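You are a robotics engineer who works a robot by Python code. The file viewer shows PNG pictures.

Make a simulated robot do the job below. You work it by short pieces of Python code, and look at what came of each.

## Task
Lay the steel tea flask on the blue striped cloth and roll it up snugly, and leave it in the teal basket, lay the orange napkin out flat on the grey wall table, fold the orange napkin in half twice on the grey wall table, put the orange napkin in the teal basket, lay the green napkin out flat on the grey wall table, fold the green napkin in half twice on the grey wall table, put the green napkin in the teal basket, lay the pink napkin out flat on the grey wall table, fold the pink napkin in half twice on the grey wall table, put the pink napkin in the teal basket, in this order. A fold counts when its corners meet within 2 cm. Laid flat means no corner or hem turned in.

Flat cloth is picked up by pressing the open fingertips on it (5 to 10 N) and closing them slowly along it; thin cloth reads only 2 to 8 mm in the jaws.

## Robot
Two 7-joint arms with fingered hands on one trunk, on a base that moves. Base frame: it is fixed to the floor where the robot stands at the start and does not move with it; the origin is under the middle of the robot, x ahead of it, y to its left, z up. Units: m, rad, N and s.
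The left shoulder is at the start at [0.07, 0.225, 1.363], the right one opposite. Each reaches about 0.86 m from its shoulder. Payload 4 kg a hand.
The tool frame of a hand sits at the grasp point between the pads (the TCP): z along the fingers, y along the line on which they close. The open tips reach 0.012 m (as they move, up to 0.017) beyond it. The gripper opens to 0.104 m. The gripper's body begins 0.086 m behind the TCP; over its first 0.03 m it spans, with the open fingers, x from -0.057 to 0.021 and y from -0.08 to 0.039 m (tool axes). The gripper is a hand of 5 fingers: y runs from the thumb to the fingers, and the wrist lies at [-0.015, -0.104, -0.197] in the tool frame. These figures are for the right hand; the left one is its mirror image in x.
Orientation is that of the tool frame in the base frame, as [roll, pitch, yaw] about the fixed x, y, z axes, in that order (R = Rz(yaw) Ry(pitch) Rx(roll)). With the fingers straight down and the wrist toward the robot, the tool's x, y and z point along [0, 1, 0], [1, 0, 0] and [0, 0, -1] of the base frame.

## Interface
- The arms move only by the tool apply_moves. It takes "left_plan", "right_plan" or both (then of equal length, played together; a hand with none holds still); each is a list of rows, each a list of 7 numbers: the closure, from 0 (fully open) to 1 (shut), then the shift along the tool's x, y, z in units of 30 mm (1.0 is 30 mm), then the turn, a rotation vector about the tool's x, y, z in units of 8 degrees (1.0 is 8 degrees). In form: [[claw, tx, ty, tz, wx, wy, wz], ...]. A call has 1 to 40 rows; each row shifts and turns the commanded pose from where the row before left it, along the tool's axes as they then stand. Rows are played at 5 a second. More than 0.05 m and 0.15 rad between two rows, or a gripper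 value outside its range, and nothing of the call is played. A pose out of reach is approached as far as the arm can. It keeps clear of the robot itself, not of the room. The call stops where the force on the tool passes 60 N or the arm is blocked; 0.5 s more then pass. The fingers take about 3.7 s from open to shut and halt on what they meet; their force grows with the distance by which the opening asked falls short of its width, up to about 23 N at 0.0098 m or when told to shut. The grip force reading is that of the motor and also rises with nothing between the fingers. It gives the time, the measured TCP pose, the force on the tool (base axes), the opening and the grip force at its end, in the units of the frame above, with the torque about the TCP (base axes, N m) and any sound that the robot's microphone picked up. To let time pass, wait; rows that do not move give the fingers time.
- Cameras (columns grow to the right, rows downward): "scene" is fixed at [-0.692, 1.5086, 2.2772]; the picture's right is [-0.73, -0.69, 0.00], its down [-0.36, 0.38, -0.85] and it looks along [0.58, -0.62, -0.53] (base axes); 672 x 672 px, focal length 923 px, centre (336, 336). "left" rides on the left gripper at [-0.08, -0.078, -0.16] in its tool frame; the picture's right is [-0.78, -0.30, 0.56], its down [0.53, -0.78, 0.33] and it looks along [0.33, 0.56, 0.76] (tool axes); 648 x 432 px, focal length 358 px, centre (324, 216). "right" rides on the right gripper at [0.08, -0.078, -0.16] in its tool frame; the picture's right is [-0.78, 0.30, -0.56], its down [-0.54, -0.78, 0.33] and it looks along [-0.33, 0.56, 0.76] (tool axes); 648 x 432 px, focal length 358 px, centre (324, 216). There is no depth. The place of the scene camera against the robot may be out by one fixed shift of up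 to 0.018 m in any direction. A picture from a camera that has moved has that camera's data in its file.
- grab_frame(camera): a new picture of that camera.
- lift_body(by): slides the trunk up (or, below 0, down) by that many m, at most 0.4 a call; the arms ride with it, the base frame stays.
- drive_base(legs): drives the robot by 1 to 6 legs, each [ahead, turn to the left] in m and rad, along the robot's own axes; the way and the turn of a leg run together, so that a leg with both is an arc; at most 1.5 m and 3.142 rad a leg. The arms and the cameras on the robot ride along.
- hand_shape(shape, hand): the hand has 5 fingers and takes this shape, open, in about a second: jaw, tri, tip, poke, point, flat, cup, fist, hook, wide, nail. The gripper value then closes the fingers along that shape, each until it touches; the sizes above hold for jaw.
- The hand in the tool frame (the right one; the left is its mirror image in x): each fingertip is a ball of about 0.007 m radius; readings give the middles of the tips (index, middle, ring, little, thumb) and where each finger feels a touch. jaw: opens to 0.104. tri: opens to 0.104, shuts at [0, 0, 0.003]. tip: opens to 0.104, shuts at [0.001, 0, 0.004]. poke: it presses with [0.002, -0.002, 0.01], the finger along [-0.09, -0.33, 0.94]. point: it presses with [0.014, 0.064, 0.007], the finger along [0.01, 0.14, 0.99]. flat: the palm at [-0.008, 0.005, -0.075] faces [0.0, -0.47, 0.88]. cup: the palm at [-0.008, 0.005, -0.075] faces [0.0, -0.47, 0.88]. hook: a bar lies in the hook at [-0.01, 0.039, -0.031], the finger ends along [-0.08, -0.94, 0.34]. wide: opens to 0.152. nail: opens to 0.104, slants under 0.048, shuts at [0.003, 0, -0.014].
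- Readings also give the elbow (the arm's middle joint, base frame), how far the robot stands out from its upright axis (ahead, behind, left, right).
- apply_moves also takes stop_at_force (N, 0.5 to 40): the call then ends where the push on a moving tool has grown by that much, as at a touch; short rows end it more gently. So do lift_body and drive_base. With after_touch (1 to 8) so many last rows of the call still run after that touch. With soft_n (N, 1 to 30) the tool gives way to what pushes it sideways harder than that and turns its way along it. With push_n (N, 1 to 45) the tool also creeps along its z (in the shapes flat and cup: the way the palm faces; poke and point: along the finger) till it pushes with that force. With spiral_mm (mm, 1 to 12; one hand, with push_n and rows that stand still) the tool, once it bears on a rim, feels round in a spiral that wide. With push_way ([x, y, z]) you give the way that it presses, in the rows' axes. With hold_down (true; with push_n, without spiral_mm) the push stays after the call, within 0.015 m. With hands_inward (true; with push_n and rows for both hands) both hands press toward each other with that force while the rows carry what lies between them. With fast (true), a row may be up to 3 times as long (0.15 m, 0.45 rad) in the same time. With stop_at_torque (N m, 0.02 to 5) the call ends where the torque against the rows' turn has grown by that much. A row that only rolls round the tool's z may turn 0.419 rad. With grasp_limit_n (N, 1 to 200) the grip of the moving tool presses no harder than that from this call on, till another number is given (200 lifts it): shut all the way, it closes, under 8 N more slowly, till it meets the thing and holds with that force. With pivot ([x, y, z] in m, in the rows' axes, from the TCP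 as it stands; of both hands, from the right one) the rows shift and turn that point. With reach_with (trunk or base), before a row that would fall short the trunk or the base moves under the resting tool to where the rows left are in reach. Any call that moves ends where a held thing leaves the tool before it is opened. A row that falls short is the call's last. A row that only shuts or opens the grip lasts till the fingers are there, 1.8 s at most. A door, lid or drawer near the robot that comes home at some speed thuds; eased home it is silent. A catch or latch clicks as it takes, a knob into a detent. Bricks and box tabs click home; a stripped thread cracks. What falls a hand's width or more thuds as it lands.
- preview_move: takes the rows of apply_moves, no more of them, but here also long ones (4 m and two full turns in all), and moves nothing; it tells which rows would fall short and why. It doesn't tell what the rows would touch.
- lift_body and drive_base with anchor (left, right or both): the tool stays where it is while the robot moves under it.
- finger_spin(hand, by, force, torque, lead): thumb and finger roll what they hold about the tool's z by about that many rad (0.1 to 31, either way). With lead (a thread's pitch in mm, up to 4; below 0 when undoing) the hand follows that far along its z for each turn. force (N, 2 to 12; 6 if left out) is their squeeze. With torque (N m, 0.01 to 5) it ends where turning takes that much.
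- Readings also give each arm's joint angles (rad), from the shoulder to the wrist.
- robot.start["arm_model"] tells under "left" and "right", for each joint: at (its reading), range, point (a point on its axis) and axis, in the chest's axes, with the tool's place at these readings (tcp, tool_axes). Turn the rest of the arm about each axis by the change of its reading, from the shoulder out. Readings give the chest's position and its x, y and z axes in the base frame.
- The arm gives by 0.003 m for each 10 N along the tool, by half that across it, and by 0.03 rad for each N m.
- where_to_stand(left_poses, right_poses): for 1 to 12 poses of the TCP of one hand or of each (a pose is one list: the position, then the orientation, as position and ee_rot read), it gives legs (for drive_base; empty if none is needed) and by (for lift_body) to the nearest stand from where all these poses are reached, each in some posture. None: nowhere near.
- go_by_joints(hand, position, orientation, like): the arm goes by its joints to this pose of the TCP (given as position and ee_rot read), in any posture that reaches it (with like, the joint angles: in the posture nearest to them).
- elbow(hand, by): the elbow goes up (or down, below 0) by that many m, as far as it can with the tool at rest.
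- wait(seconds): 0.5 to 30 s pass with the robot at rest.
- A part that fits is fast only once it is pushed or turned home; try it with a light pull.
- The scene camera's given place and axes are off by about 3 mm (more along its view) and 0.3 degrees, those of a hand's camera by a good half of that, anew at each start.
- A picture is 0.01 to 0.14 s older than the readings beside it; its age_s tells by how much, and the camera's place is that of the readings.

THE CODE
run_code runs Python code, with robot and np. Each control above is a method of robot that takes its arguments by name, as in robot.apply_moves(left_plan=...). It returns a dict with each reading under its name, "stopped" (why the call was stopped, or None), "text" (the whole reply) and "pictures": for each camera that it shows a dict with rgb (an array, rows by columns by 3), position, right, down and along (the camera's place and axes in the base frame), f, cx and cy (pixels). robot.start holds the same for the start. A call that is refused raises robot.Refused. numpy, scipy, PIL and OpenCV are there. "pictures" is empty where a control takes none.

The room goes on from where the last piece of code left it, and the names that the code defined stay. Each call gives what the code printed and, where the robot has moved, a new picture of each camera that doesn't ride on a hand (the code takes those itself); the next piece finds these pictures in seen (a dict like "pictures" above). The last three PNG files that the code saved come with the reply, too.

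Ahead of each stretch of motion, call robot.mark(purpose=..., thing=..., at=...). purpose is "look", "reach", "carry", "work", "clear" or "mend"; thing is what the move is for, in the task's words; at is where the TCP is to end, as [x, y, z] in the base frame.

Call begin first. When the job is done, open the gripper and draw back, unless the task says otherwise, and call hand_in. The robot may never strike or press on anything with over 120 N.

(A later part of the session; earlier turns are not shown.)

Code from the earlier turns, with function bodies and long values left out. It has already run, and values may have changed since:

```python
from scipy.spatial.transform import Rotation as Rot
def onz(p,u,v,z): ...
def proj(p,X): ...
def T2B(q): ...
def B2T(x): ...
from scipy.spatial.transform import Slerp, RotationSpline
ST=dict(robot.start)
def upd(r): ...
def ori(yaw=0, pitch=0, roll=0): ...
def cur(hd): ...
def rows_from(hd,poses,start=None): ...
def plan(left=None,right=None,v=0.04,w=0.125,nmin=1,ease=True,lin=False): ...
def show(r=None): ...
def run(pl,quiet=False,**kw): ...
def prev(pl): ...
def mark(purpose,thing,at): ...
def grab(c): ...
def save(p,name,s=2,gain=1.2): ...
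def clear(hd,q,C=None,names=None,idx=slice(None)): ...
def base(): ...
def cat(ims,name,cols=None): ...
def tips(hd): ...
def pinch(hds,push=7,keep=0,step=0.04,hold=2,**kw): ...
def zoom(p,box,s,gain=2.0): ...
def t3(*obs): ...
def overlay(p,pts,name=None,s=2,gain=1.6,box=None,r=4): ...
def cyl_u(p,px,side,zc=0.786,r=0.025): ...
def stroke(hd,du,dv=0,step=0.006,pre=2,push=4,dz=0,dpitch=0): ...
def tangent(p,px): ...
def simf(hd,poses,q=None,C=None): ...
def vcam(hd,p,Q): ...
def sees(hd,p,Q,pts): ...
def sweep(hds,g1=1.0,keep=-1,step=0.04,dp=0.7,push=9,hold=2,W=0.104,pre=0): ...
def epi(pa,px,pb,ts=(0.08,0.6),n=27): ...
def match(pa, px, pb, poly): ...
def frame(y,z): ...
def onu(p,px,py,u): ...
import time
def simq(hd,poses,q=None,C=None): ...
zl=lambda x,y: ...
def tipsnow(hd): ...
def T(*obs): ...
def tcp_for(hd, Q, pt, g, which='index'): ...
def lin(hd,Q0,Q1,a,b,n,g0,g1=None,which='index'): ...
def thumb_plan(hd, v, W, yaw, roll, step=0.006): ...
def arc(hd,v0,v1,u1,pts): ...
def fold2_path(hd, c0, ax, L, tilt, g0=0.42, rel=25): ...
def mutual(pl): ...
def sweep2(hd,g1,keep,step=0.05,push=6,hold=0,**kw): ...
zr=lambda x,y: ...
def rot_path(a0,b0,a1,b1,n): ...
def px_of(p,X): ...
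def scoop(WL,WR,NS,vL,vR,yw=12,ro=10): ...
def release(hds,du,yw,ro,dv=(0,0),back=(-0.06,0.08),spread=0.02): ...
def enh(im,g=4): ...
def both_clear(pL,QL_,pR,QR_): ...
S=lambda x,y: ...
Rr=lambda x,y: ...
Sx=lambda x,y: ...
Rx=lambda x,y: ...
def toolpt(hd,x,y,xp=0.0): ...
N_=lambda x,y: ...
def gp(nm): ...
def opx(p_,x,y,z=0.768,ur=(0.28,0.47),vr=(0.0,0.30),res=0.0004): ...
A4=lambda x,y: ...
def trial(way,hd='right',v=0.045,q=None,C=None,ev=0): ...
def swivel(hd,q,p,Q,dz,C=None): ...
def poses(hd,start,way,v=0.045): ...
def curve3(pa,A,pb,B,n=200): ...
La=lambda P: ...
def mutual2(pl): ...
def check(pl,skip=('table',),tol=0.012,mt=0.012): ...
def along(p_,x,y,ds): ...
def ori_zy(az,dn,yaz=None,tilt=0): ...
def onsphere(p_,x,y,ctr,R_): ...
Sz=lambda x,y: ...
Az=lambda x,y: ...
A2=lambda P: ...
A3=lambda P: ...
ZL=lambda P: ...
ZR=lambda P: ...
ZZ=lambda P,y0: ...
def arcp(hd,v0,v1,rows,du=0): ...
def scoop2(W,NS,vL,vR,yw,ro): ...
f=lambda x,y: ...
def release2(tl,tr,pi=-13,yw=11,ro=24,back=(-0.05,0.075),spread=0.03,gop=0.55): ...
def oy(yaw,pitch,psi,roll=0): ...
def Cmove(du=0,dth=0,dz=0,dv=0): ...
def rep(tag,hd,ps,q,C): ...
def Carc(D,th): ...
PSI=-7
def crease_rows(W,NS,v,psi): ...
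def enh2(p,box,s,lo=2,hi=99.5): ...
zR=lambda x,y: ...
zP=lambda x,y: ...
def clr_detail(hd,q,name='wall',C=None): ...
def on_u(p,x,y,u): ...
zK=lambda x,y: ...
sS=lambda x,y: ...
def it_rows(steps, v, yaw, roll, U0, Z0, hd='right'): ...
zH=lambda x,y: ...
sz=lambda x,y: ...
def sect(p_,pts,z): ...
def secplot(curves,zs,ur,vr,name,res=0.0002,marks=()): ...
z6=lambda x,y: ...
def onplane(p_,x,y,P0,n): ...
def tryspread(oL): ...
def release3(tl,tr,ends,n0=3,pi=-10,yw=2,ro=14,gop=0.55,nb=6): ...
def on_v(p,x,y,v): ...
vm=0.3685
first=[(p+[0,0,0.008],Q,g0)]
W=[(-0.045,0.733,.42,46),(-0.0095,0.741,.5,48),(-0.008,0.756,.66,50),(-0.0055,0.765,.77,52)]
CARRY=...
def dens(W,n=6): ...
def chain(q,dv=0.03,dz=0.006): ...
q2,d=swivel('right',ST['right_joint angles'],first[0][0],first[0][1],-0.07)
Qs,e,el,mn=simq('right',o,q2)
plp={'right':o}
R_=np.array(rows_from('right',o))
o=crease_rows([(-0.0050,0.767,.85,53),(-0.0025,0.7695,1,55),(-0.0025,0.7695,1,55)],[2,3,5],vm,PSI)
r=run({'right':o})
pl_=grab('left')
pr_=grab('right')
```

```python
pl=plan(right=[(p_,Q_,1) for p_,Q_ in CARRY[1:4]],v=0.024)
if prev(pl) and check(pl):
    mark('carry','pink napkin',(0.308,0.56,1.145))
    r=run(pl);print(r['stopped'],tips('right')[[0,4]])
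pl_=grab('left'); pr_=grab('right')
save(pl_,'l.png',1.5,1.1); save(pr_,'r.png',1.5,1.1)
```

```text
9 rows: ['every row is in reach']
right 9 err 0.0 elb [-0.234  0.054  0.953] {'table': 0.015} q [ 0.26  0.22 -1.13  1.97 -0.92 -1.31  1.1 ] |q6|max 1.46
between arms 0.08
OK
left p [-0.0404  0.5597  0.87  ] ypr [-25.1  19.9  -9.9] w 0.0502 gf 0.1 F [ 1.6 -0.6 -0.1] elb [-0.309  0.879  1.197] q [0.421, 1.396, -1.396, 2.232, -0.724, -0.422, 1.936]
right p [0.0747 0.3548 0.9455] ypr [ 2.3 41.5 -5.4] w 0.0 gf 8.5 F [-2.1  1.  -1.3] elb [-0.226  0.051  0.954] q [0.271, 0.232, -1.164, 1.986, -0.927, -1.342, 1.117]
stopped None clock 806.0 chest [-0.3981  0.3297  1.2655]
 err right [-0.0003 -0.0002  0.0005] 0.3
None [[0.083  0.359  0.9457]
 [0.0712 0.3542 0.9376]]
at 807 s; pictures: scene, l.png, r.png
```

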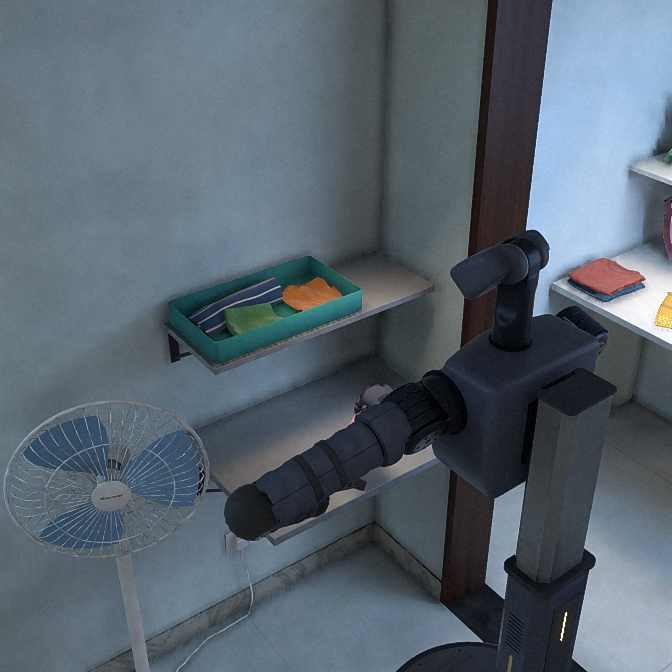

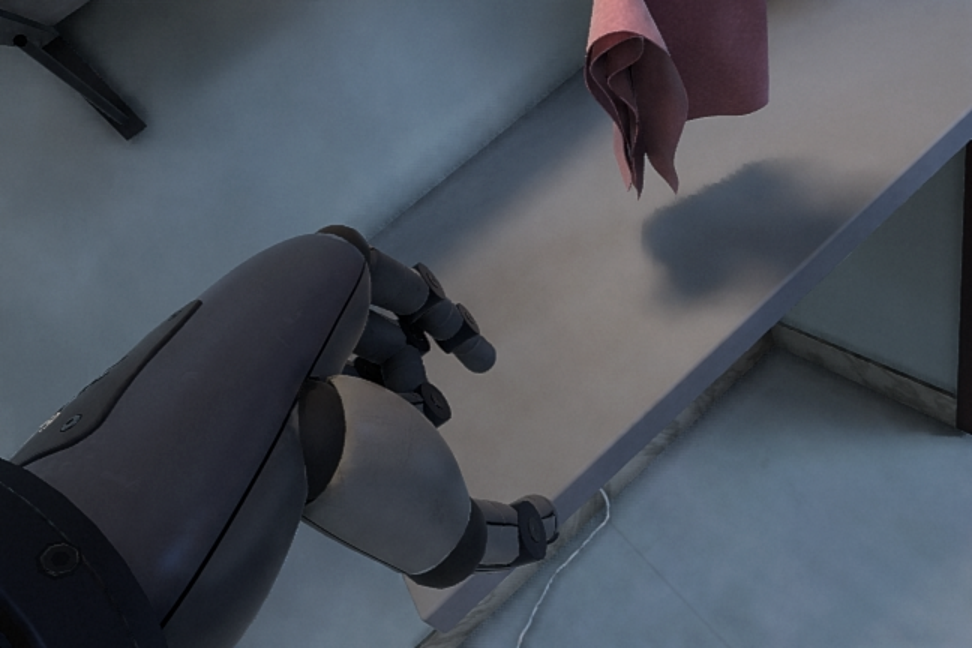

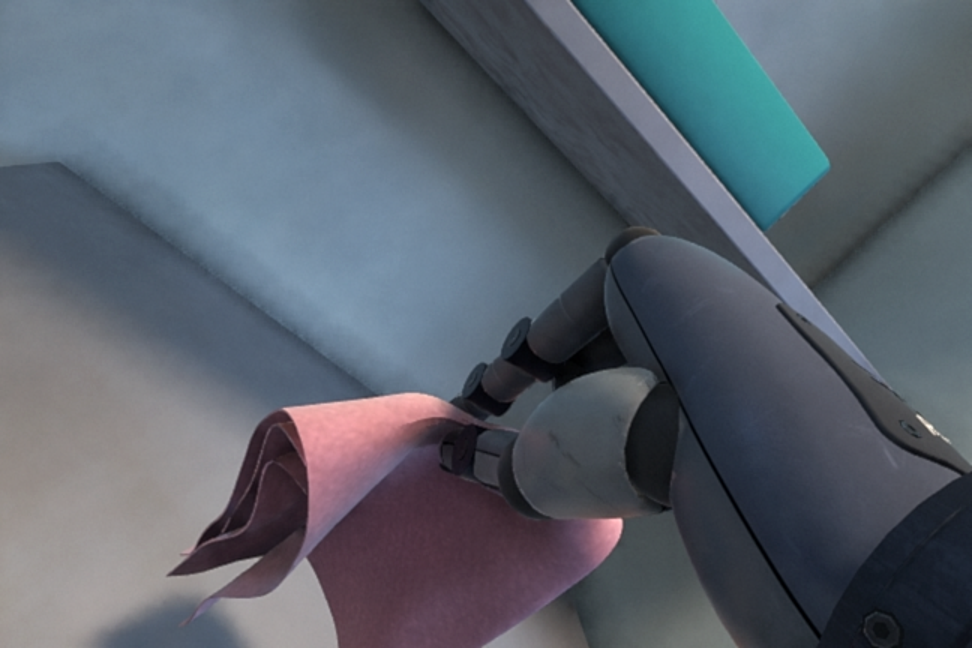

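```python
cat([zoom(pl_,(370,0,530,150),5,1.8),zoom(pr_,(100,250,300,432),4.1,1.4)],'z.png',2)
for a,b in (((628,191),(181,553)),((639,199),(167,575)),((676,194),(185,623)),((586,48),(283,409)),((689,112),(303,555)),((668,52),(308,480))):
    print(T((pl_,*f(*a)),(pr_,*f(*b))))
print(B2T(pl_['position']),B2T(pr_['position']))
```

```text
(array([0.0923, 0.3977, 0.8188]), array([0.0003, 0.0003]))
(array([0.0851, 0.3972, 0.8137]), array([0.0004, 0.0004]))
(array([0.0733, 0.3807, 0.8081]), array([0.0022, 0.0022]))
(array([0.0514, 0.4133, 0.9227]), array([0.0015, 0.0015]))
(array([0.066 , 0.3652, 0.8597]), array([0.008, 0.008]))
(array([0.029 , 0.3957, 0.9136]), array([0.0068, 0.0068]))
[-0.1799  0.5626  1.0067] [-0.0935  0.4349  1.0059]
at 807 s; pictures: z.png
```

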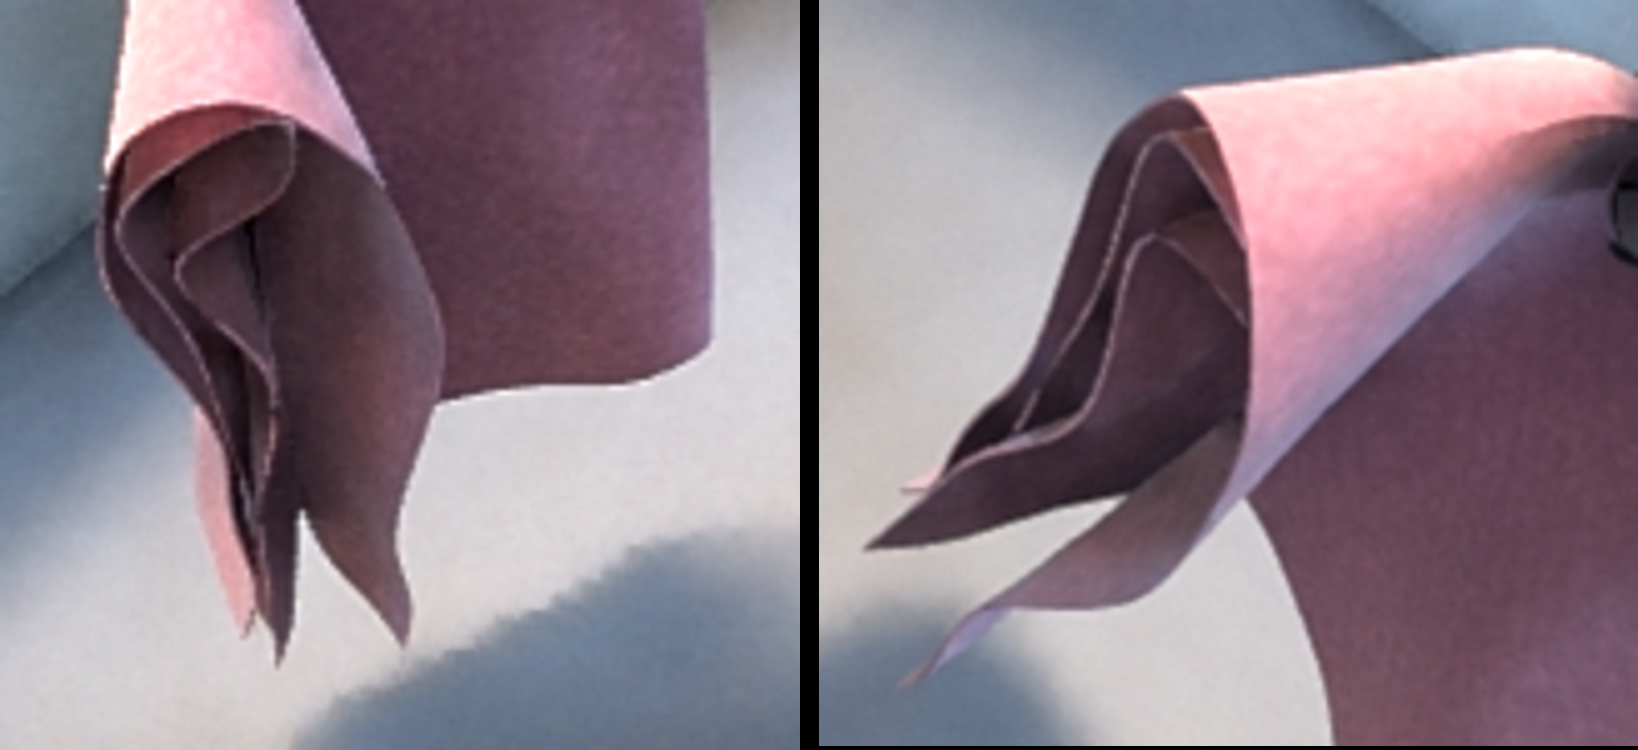

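```python
import os,glob
def ispic(x): return isinstance(x,dict) and 'rgb' in x and 'position' in x
for k,x in list(globals().items()):
    if ispic(x): print(k,B2T(np.array(x['position'])).round(3))
    elif isinstance(x,dict) and x and all(ispic(y) for y in x.values()): print(k,{a:B2T(np.array(y['position'])).round(3).tolist() for a,y in x.items()})
    elif isinstance(x,(list,tuple)) and len(x) and any(ispic(y) for y in x): print(k,'list',len(x))
fs=sorted(glob.glob('*.png'),key=os.path.getmtime);print(os.getcwd(),[(f_,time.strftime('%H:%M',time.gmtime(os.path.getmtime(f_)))) for f_ in fs[-25:]])
```

```text
seen {'scene': [-1.338, 1.442, 2.277]}
L [0.059 0.342 1.607]
R [-0.099  0.077  1.479]
sp list 3
lp list 3
PIC {'scene': [-1.338, 1.442, 2.277], 'left': [-0.18, 0.563, 1.007], 'right': [-0.093, 0.435, 1.006]}
L1 [-0.056  0.397  1.298]
R1 [-0.072  0.055  1.288]
P3 {'left': [0.003, 0.36, 0.934], 'right': [-0.079, 0.151, 1.165]}
Lc [0.011 0.582 1.016]
Rc [-0.042  0.251  1.269]
Sc [-1.338  1.442  2.277]
pl_ [-0.18   0.563  1.007]
pr_ [-0.093  0.435  1.006]
H1 [-0.007  0.626  1.086]
H2 [-0.007  0.626  1.086]
O1 [0.207 0.393 1.406]
O2 [0.22  0.39  1.378]
O3 [0.315 0.392 1.378]
F1 {'left': [0.112, 0.472, 1.042], 'right': [0.122, 0.294, 1.041]}
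M1 {'left': [0.065, 0.459, 0.947], 'right': [-0.055, 0.102, 1.025]}
L_ [-0.199  0.427  0.844]
pN [-0.089  0.398  0.954]
G1 {'left': [0.097, 0.417, 1.038], 'right': [0.094, 0.267, 1.039]}
G2 {'left': [0.033, 0.485, 1.029], 'right': [0.051, 0.347, 0.999]}
G3 {'left': [0.127, 0.377, 0.99], 'right': [0.181, 0.221, 0.979]}
G4 [0.032 0.542 1.026]
G5 [0.184 0.35  0.985]
S_ [-1.338  1.442  2.277]
O4 [0.35  0.414 1.28 ]
O5 [0.338 0.415 1.304]
O6 [0.327 0.439 1.366]
O7 [0.329 0.421 1.355]
O8 [0.271 0.401 1.364]
G6a [0.032 0.542 1.026]
G6b [0.075 0.447 0.929]
G7a [0.032 0.542 1.026]
G7b [0.102 0.393 0.992]
HS [-1.338  1.442  2.277]
PL [-0.039  0.441  1.024]
H3 [0.023 0.534 1.161]
K1 [0.161 0.261 1.384]
K3 [0.288 0.182 1.309]
GF list 2
b2 [-0.182  0.294  0.83 ]
b3 [-0.189  0.293  0.823]
GF1 list 2
GL [0.107 0.442 1.044]
GRp [0.109 0.307 1.044]
GB1 [0.242 0.455 1.419]
Pr [-0.079  0.151  1.165]
K2 [0.235 0.182 1.356]
K4 [0.287 0.192 1.263]
K5 [0.208 0.194 1.264]
K6 [0.246 0.193 1.265]
K7 [0.128 0.201 1.248]
K8 [0.085 0.187 1.155]
K9 [0.074 0.205 1.397]
HR [-0.032  0.202  1.212]
SEQ list 4
SQS list 4
HS3 [-1.338  1.442  2.277]
H4 [0.023 0.534 1.161]
HS4 [-1.338  1.442  2.277]
H5 [-0.004  0.502  1.089]
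HS5 [-1.338  1.442  2.277]
H6 [-0.002  0.517  1.068]
HS6 [-1.338  1.442  2.277]
H7 [-0.002  0.521  1.068]
PR [-0.04   0.281  1.023]
ps_ [-1.338  1.442  2.277]
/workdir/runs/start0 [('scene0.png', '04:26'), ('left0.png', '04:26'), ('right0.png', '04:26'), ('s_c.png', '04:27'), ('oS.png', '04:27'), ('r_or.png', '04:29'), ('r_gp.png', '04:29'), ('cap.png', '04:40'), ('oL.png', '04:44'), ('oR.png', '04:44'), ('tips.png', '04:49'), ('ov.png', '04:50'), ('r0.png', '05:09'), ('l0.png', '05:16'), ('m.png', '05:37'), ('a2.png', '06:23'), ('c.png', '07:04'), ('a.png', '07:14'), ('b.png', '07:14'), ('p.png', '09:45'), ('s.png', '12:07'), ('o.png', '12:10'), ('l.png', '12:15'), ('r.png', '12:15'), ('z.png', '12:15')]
at 807 s; pictures: none, as the robot has not moved
```

```python
pl=plan(right=[(p_,Q_,1) for p_,Q_ in CARRY[4:]],left=[((-0.09,0.545,0.855),ori(-5,36,0),0.5)],v=0.024,w=0.08)
if prev(pl) and check(pl):
    r=run(pl);print(r['stopped'],tips('right')[[0,4]])
pr_=grab('right');ps_=grab('scene')
save(pr_,'r.png',1.5,1.1)
c=proj(ps_,T2B(cur('right')[0]));print(c)
zoom(ps_,(int(c[0])-70,int(c[1])-50,int(c[0])+70,int(c[1])+90),7,1.4).save('z.png')
```

```text
22 rows: ['every row is in reach']
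left 22 err 0.0002 elb [-0.332  0.845  1.105] {} q [ 0.09  1.12 -1.49  2.23 -1.2  -1.24  1.95] |q6|max 1.24
right 22 err 0.0 elb [-0.005  0.062  1.218] {} q [ 1.36  0.18 -0.34  1.35  1.37 -1.69 -0.51] |q6|max 1.69
between arms 0.11
OK
left p [-0.0899  0.5446  0.8547] ypr [-5.1 36.  -0.1] w 0.0502 gf 0.1 F [ 3.   0.6 -1.4] elb [-0.33   0.845  1.105] q [0.068, 1.122, -1.48, 2.236, -1.223, -1.244, 1.955]
right p [0.181  0.3123 1.3245] ypr [80.6 21.2 -6.4] w 0.0 gf 7.8 F [-2.6  0.   0.8] elb [0.001 0.053 1.217] q [1.363, 0.213, -0.368, 1.384, 1.408, -1.663, -0.487]
stopped None clock 811.5 chest [-0.3982  0.3295  1.2654]
 err left [ 0.0001 -0.0004 -0.0003] 0.1
 err right [ 0.     -0.0007 -0.0005] 0.2
None [[0.1774 0.3191 1.3212]
 [0.1804 0.3063 1.3183]]
[347.8    252.6376]
at 813 s; pictures: scene, r.png, z.png
```

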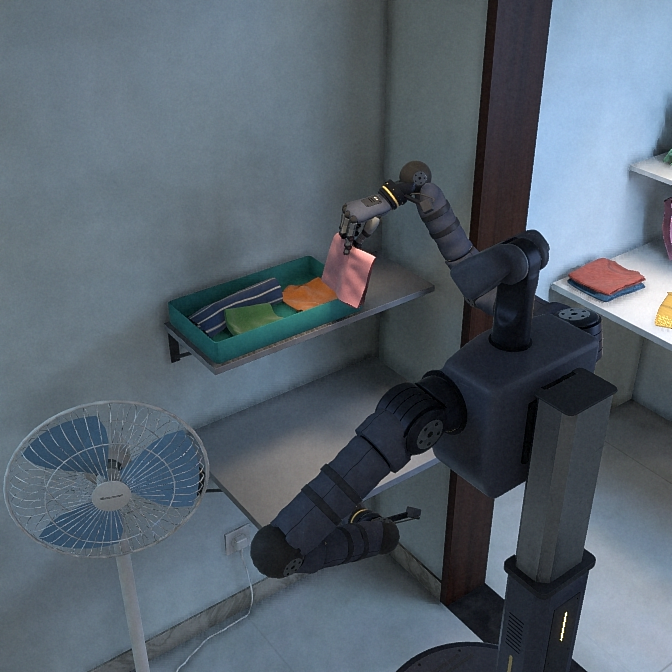

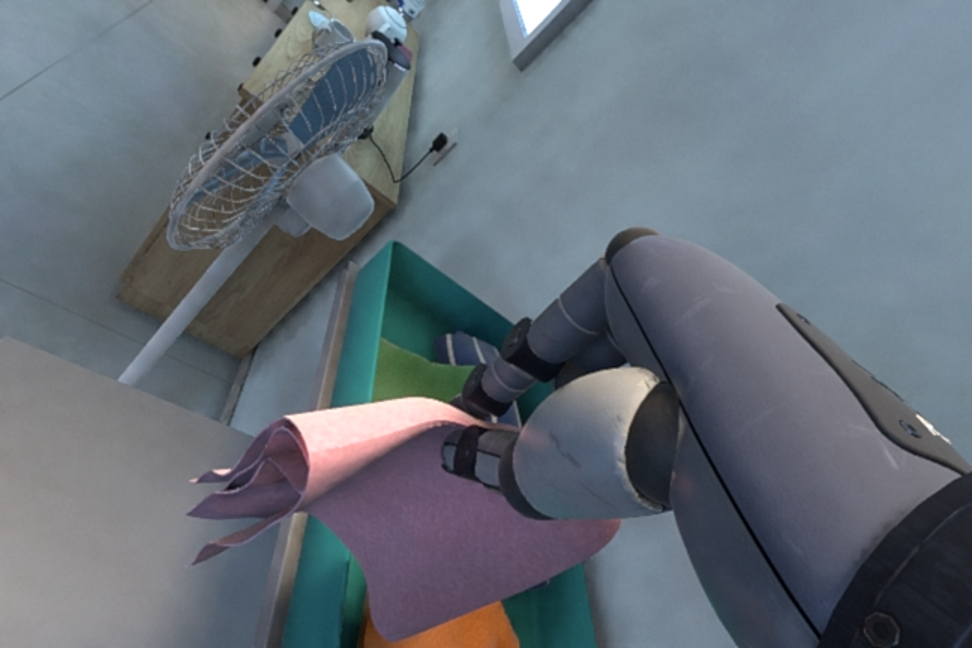

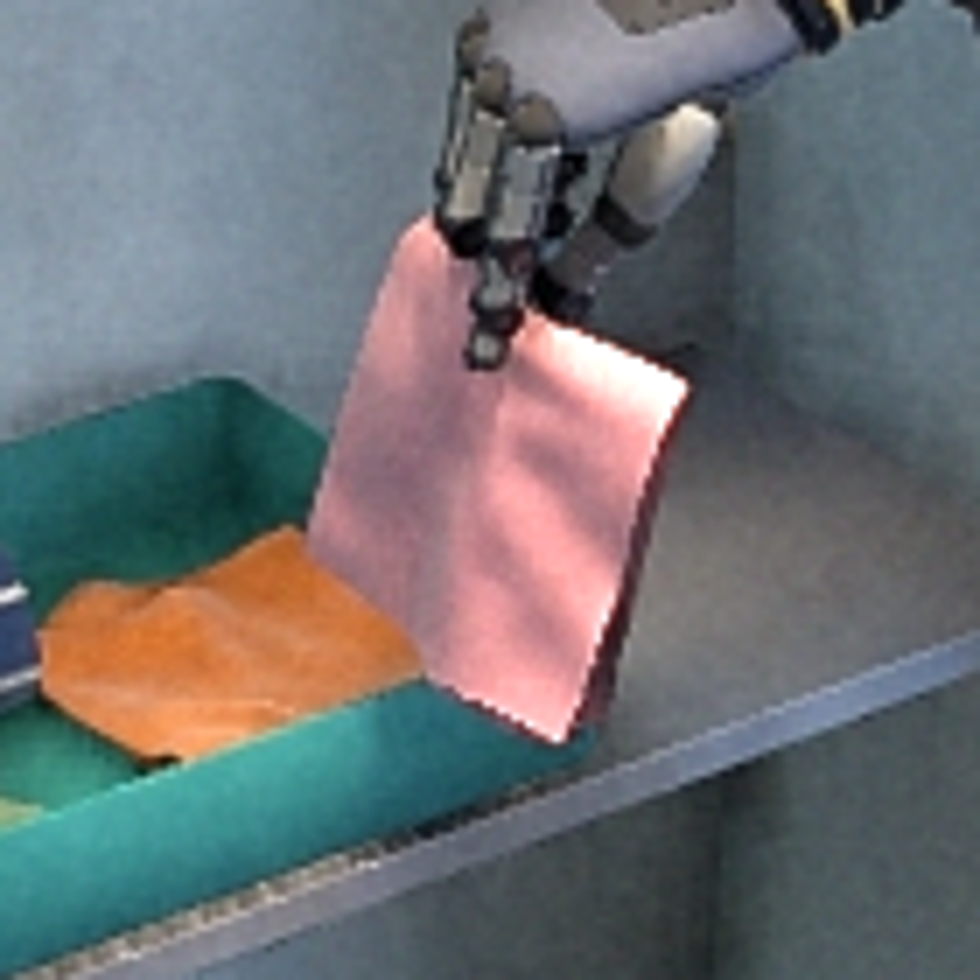

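```python
x0,y0=int(c[0])-70,int(c[1])-50
S=lambda x,y:(ps_,x0+x/7,y0+y/7)
print('TCP',cur('right')[0], 'index',tips('right')[0], proj(ps_,T2B(tips('right')[0])), x0+485/7,y0+350/7)
print('corner idx side',T(S(560,742),(pr_,*f(190,481))))
print('corner thumb side',T(S(603,722),(pr_,*f(191,564))))
print('crease end',T(S(688,380),(pr_,*f(303,440))))
print('far top',T(S(415,218),(pr_,*f(620,525))))
print('far bottom',T(S(305,555),(pr_,*f(388,640))))
print(base())
```

```text
TCP [0.181  0.3123 1.3245] index [0.1774 0.3191 1.3212] [346.3621 255.3087] 346.2857142857143 252.0
corner idx side (array([0.1288, 0.3227, 1.2058]), array([0.0007, 0.0007]))
corner thumb side (array([0.1429, 0.2943, 1.1974]), array([0.0004, 0.0004]))
crease end (array([0.1194, 0.2782, 1.3282]), array([0.0028, 0.0028]))
far top (array([0.2507, 0.2932, 1.3372]), array([0.0038, 0.0038]))
far bottom (array([0.2794, 0.3014, 1.1848]), array([0.0227, 0.0227]))
(np.float64(-0.3972695281741509), np.float64(0.3289840907768756), np.float64(0.028720603280897206))
at 813 s; pictures: none, as the robot has not moved
```

```python
C,fw,iv,Rz=Carc(0.13,5)
for hd in ('left','right'): print(hd,{k:x for k,x in clear(hd,ST[hd+'_joint angles'],C).items() if x<0.1})
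ok=all(x>0.02 for hd in ('left','right') for x in clear(hd,ST[hd+'_joint angles'],C).values())
if ok:
    r=upd(robot.drive_base(legs=[[0.13,np.radians(5)]]));show()
pr_=grab('right');ps_=grab('scene')
save(pr_,'r.png',1.5,1.1)
c=proj(ps_,T2B(cur('right')[0]));print(c)
zoom(ps_,(160,190,380,380),5,1.4).save('z.png')
```

```text
left {'table': 0.057}
right {'wall': 0.061, 'shelf': 0.076, 'wall2': 0.069}
left p [0.0187 0.5798 0.8555] ypr [-0. 36.  0.] w 0.0502 gf 0.1 F [ 2.7  0.1 -1.3] elb [-0.246  0.859  1.105] q [0.068, 1.124, -1.478, 2.238, -1.223, -1.244, 1.953]
right p [0.3091 0.372  1.3248] ypr [85.6 21.2 -6.4] w 0.0 gf 7.7 F [-2.1 -1.4  2.3] elb [0.152 0.097 1.217] q [1.363, 0.213, -0.368, 1.384, 1.407, -1.663, -0.485]
stopped None clock 815.1 chest [-0.2696  0.3383  1.2654]
[295.013  239.2725]
at 816 s; pictures: scene, r.png, z.png
```

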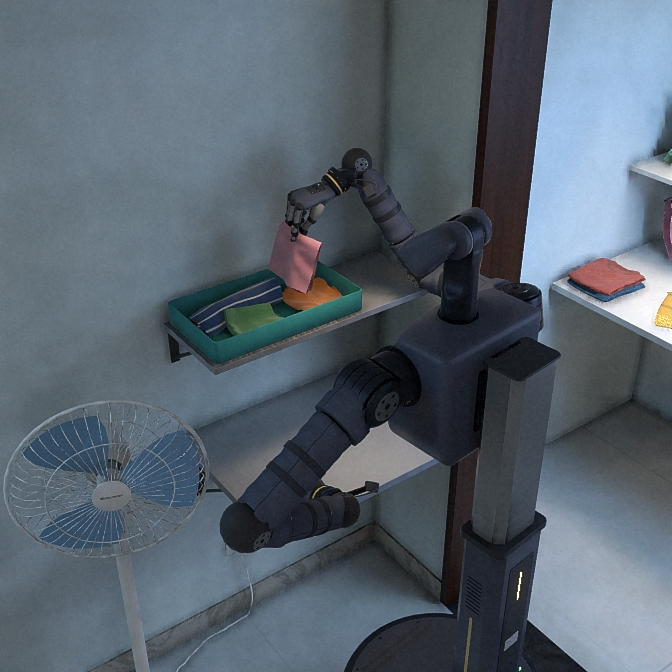

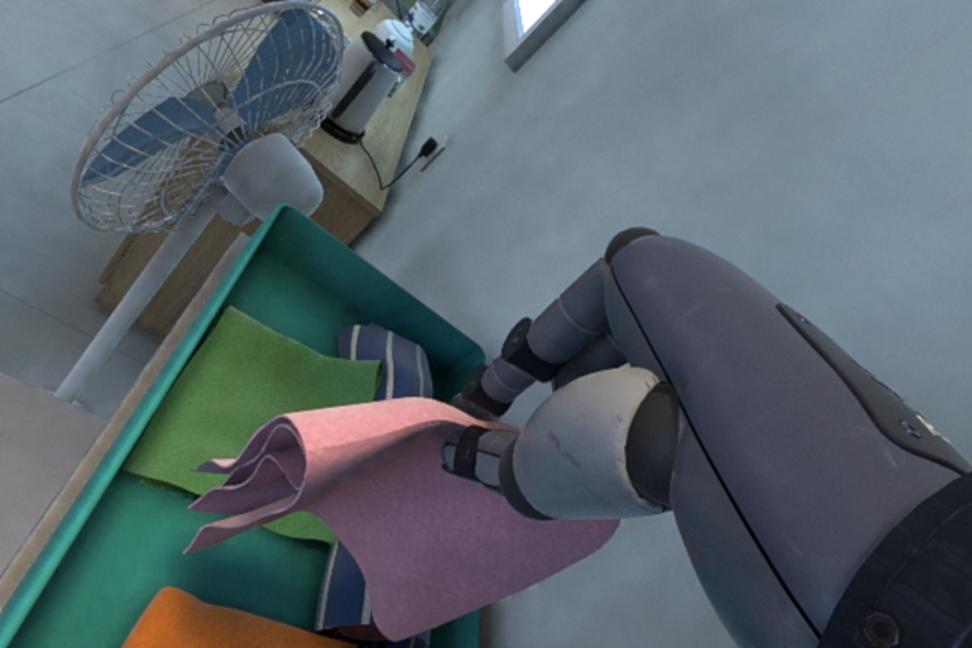

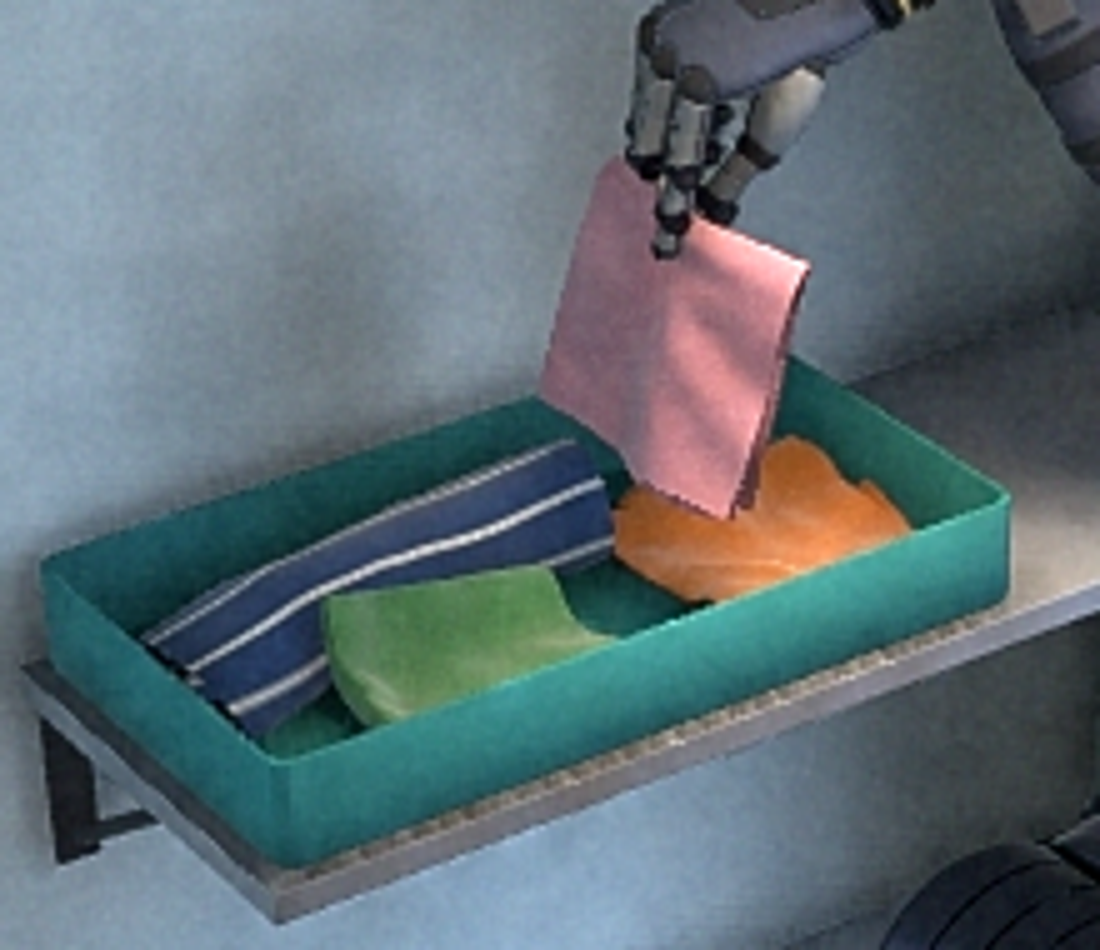

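```python
LAYP=[(.3105,.405,1.312,20),(.311,.424,1.275,19),(.311,.439,1.252,17),(.311,.464,1.240,14),(.311,.493,1.220,9),(.3105,.526,1.194,3),(.310,.554,1.163,-5),(.310,.566,1.142,-11)]
WP=[((u,v,z),oy(90,pi,PSI),1) for u,v,z,pi in LAYP]
full=plan(right=WP,v=0.014)
print(prev(full)); check(full,skip=('table','basket','shelf'))
pl=plan(right=WP[:5],v=0.014)
if prev(pl) and check(pl,skip=('table','basket','shelf')):
    r=run(pl);print(r['stopped'])
pr_=grab('right');ps_=grab('scene')
save(pr_,'r.png',1.5,1.2)
zoom(ps_,(160,190,380,380),5,1.4).save('z.png')
```

```text
21 rows: ['every row is in reach']
True
right 21 err 0.0 elb [0.11  0.277 1.258] {'shelf': 0.009, 'basket': -0.027} q [ 1.5  -0.33 -0.83  0.63  1.07 -1.51 -0.67] |q6|max 1.65
between arms 0.31
OK
14 rows: ['every row is in reach']
right 14 err 0.0002 elb [0.139 0.175 1.208] {'shelf': 0.059, 'basket': 0.027} q [ 1.34 -0.02 -0.62  1.17  1.21 -1.54 -0.56] |q6|max 1.65
between arms 0.377
OK
left p [0.019  0.5801 0.8552] ypr [-0.  36.  -0.1] w 0.0502 gf 0.1 F [ 3.2 -0.1 -1.4] elb [-0.246  0.859  1.106] q [0.066, 1.122, -1.48, 2.236, -1.223, -1.244, 1.955]
right p [0.3119 0.4935 1.2198] ypr [88.7  9.  -7. ] w 0.0 gf 8.6 F [-0.9 -0.4  0.4] elb [0.152 0.158 1.216] q [1.374, 0.047, -0.726, 1.22, 1.302, -1.478, -0.511]
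stopped None clock 820.5 chest [-0.2689  0.3388  1.2662]
 err right [ 0.0009  0.0005 -0.0002] 0.2
None
at 821 s; pictures: scene, r.png, z.png
```

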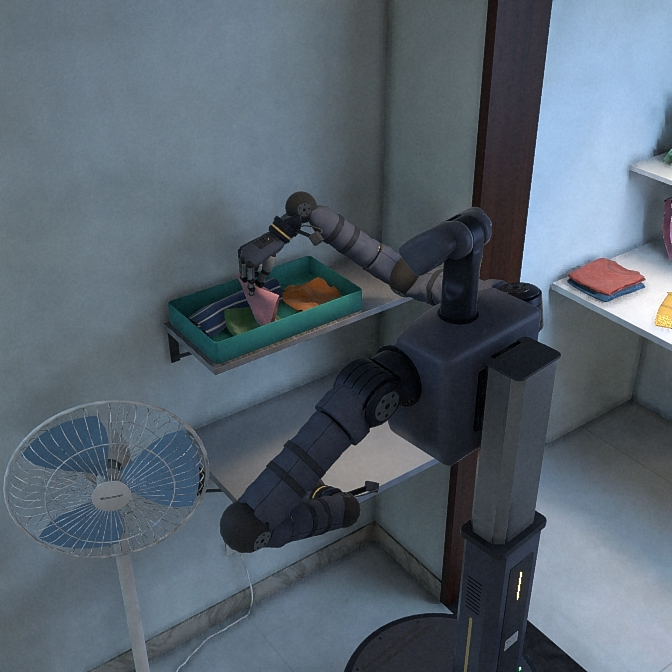

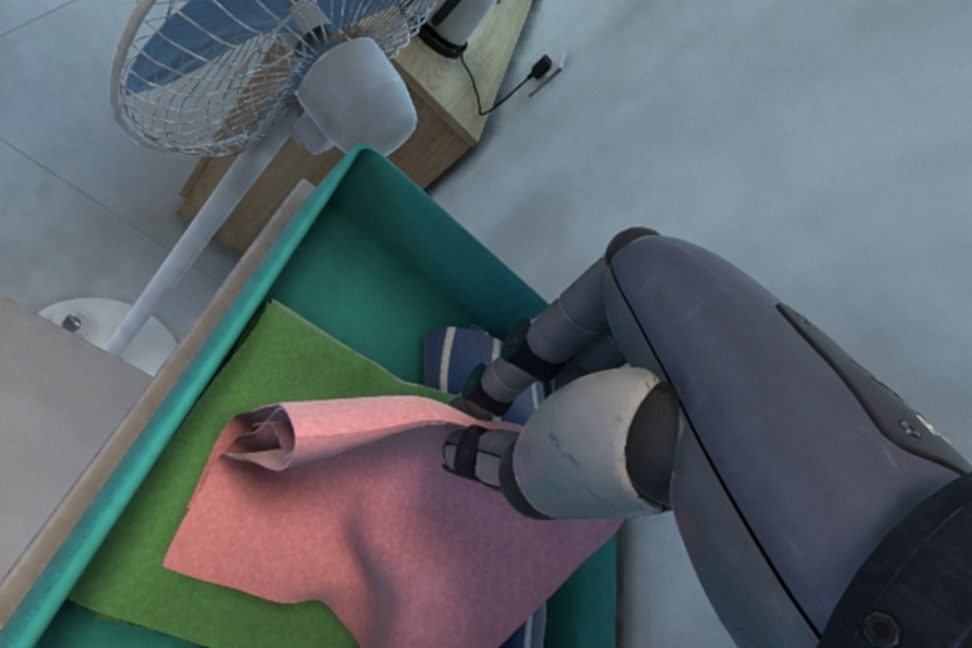

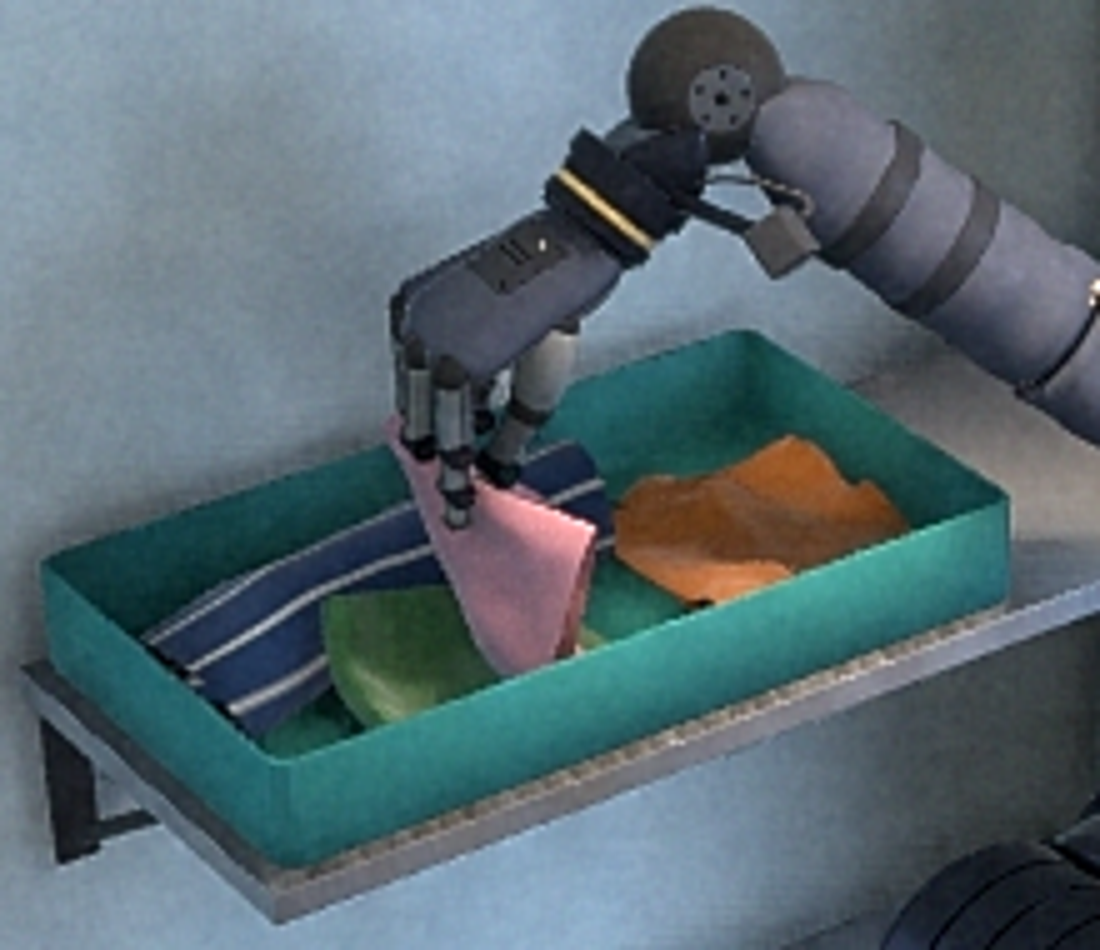

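```python
PM=pr_
pl=plan(right=WP[5:],v=0.013)
if prev(pl) and check(pl,skip=('table','basket','shelf')):
    r=run(pl);print(r['stopped'],tips('right')[[0,4]])
pr_=grab('right');ps_=grab('scene')
save(pr_,'r.png',1.5,1.2)
cat([zoom(PM,(80,240,280,432),4.5,1.5),zoom(ps_,(160,220,360,380),4.5,1.4)],'z.png',2)
```

```text
10 rows: ['every row is in reach']
right 10 err 0.0 elb [0.114 0.27  1.264] {'shelf': 0.009, 'basket': -0.027} q [ 1.52 -0.3  -0.93  0.64  1.18 -1.47 -0.65] |q6|max 1.47
between arms 0.311
OK
left p [0.0191 0.5801 0.8552] ypr [-0. 36.  0.] w 0.0502 gf 0.1 F [ 2.7  0.5 -0.8] elb [-0.246  0.859  1.105] q [0.068, 1.122, -1.48, 2.238, -1.223, -1.244, 1.955]
right p [0.3099 0.5658 1.1423] ypr [ 91.4 -10.7  -6.7] w 0.0 gf 8.5 F [-1.1 -1.5  1. ] elb [0.13  0.253 1.277] q [1.58, -0.234, -1.15, 0.721, 1.407, -1.403, -0.588]
stopped None clock 823.1 chest [-0.2688  0.3387  1.2655]
 err right [-0.0001 -0.0002  0.0003] 0.4
None [[0.3061 0.5712 1.1351]
 [0.3118 0.5567 1.1391]]
at 823 s; pictures: scene, r.png, z.png
```

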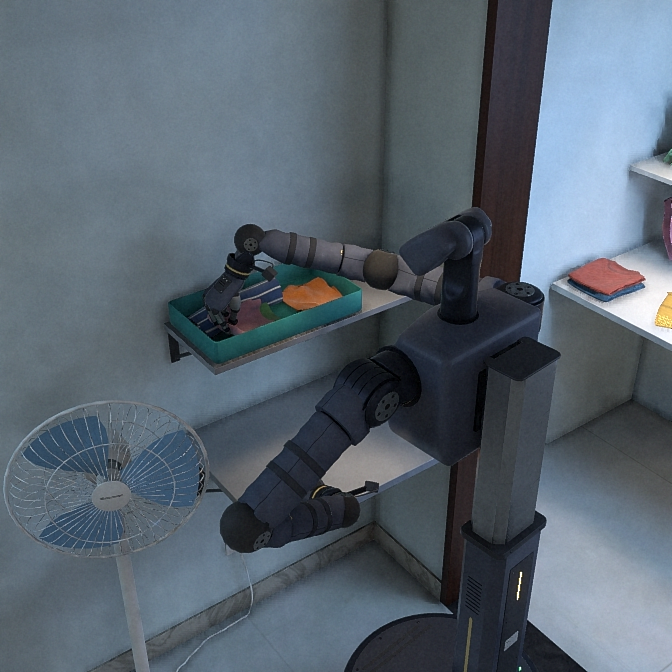

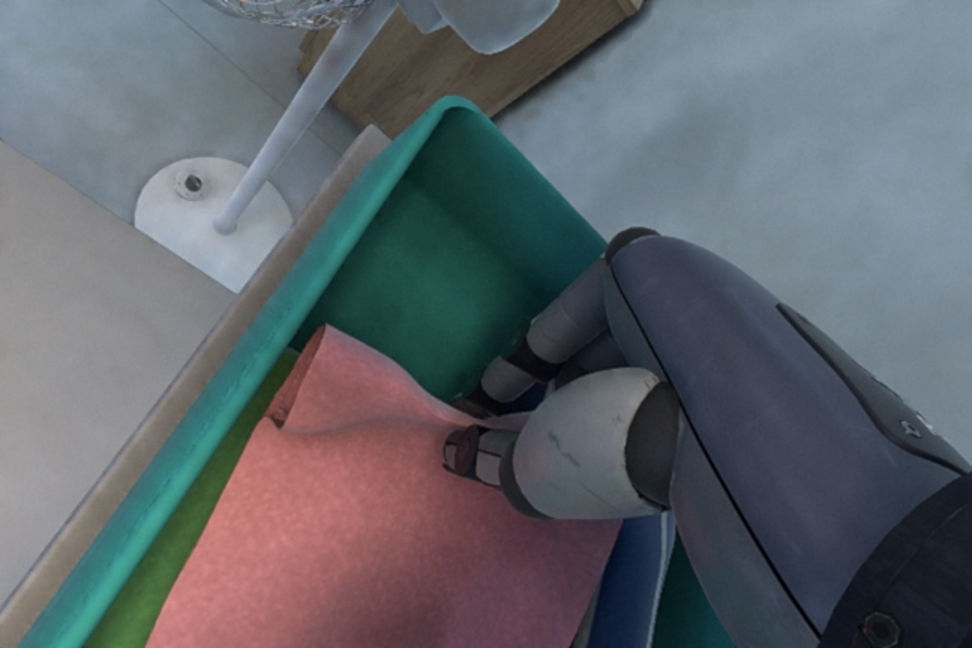

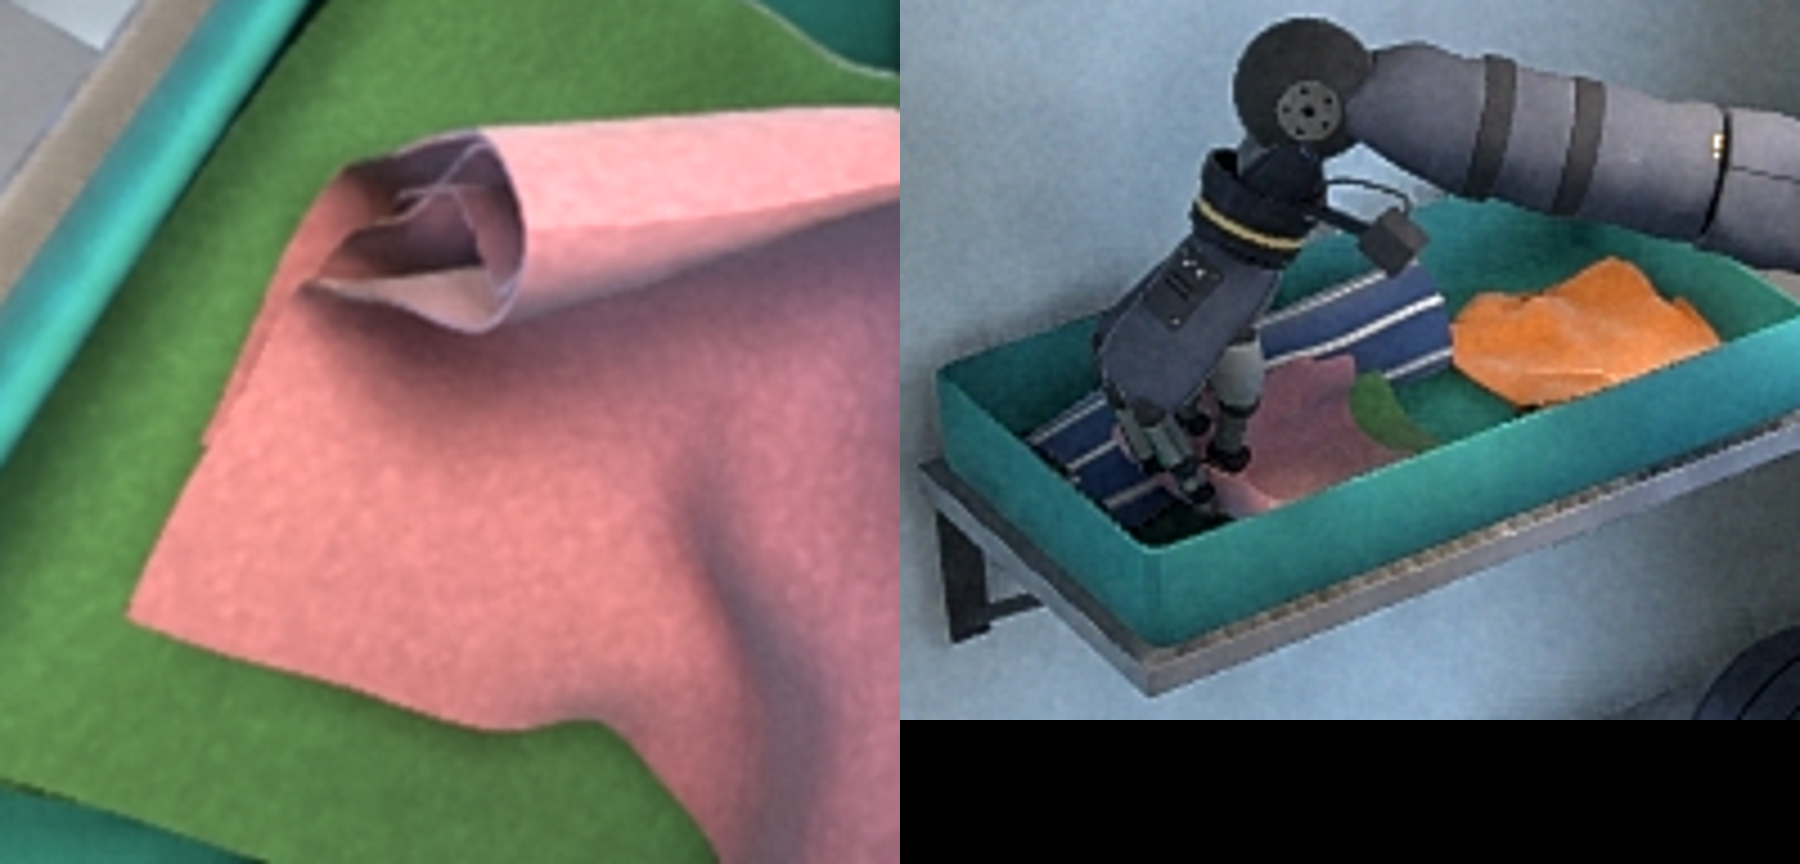

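```python
for z in (1.118,1.124):
    print(B2T(onz(PM,108.2,376.7,z)).round(4),B2T(onz(PM,125.1,338.9,z)).round(4))
print('now near edge',[B2T(onz(pr_,*f(x,y),1.122)).round(4) for x,y in ((146,645),(200,540),(262,420))],B2T(onz(pr_,*f(326,324),1.135)).round(4))
print('green near edge',[B2T(onz(pr_,*f(x,y),1.117)).round(4) for x,y in ((290,347),)],B2T(onz(PM,*f(272,300),1.117)).round(4),B2T(onz(PM,*f(68,600),1.117)).round(4))
cat([zoom(pr_,(60,200,340,432),4,1.7)],'z.png',1)
print(B2T(pr_['position']))
```

```text
[0.2629 0.4369 1.118 ] [0.2605 0.4575 1.118 ]
[0.2616 0.4358 1.124 ] [0.2593 0.4559 1.124 ]
now near edge [array([0.2571, 0.4689, 1.122 ]), array([0.2539, 0.4967, 1.122 ]), array([0.2497, 0.5337, 1.122 ])] [0.247  0.5673 1.135 ]
green near edge [array([0.2451, 0.559 , 1.117 ])] [0.245  0.5611 1.117 ] [0.2424 0.4182 1.117 ]
[0.2109 0.5171 1.3034]
at 823 s; pictures: z.png
```

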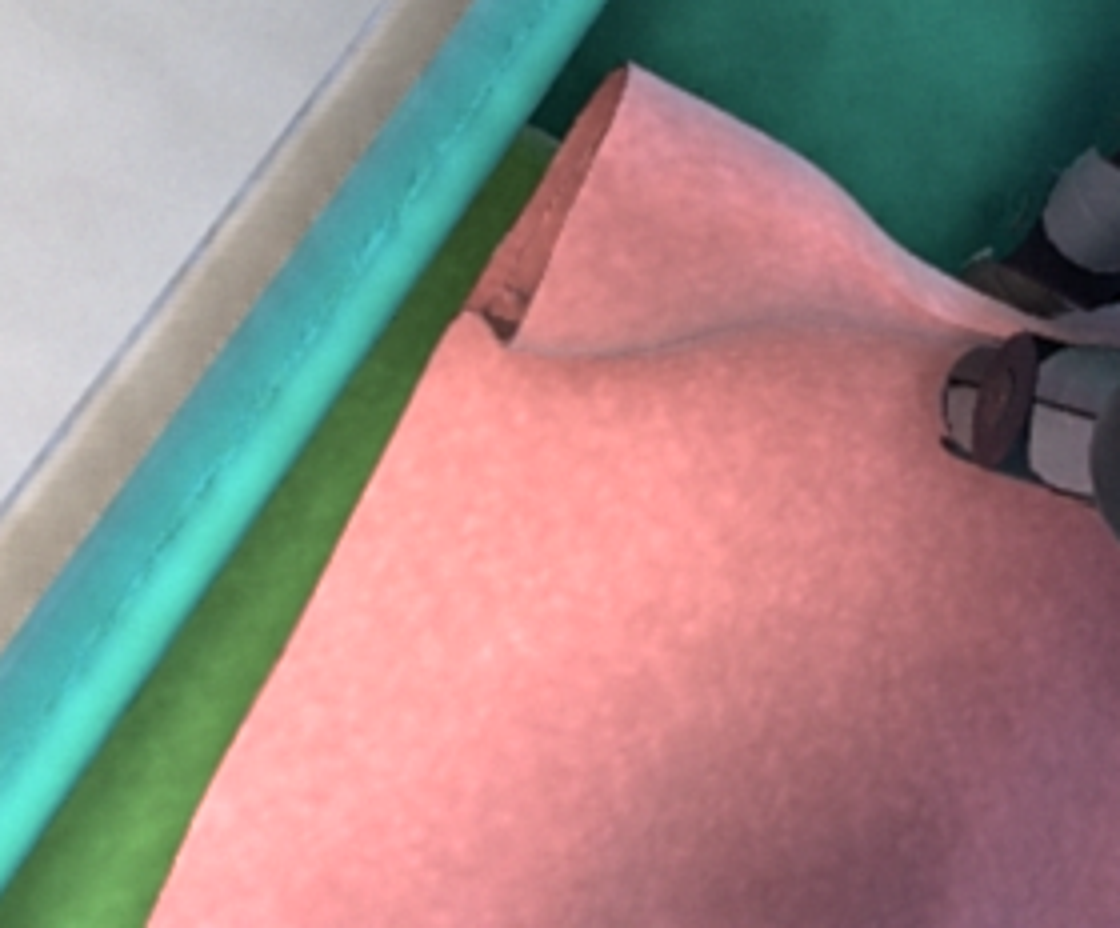

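```python
p,Q=cur('right')
rows=[(p,Q,g) for g in (0.96,0.92,0.88)]+[(p+np.array([0,0.012,0.008])*(i+1)/5,Q,0.88-0.052*(i+1)) for i in range(5)]
pe=rows[-1][0]
wp=[(pe+[0,-0.001,0.022],Q,0.6),(pe+[0.002,-0.018,0.06],oy(84,-12,PSI),0.55),((0.315,0.45,1.24),ori(52,-17,3),0.55)]
# continue from the end of the opening rows
sl=[(pe,Q,0.62)]+wp;o=[]
for (a,A,ga),(b,B,gb),n in zip(sl[:-1],sl[1:],(2,2,6)):
    S_=Slerp([0,1],Rot.from_matrix([A,B]))
    o+=[(np.array(a)+(np.array(b)-a)*s,S_(s).as_matrix(),ga+(gb-ga)*s) for s in np.arange(1,n+1)/n]
pl={'right':rows+o}
if prev(pl) and check(pl,skip=('table','basket','shelf')):
    mark('clear','pink napkin',o[-1][0])
    r=run(pl);print(r['stopped'])
pr_=grab('right');ps_=grab('scene')
save(pr_,'r.png',1.5,1.2)
zoom(ps_,(160,220,380,380),5,1.4).save('z.png')
```

```text
18 rows: ['every row is in reach']
right 18 err 0.0001 elb [0.139 0.177 1.326] {'shelf': 0.009, 'basket': -0.026} q [ 1.73 -0.   -1.12  0.88  1.42 -1.67  0.1 ] |q6|max 1.67
between arms 0.31
OK
left p [0.0192 0.5797 0.8553] ypr [-0. 36.  0.] w 0.0502 gf 0.1 F [ 2.4  0.6 -0.4] elb [-0.246  0.859  1.105] q [0.068, 1.122, -1.48, 2.236, -1.223, -1.244, 1.955]
right p [0.315  0.4497 1.2402] ypr [ 51.8 -17.    2.8] w 0.0471 gf 0.0 F [-3.1 -0.6  1. ] elb [0.138 0.158 1.37 ] q [1.883, 0.065, -1.47, 0.934, 1.761, -1.499, 0.131]
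stopped None clock 827.6 chest [-0.2688  0.3381  1.266 ]
 err right [ 0.     -0.0003  0.0002] 0.3
None
at 828 s; pictures: scene, r.png, z.png
```

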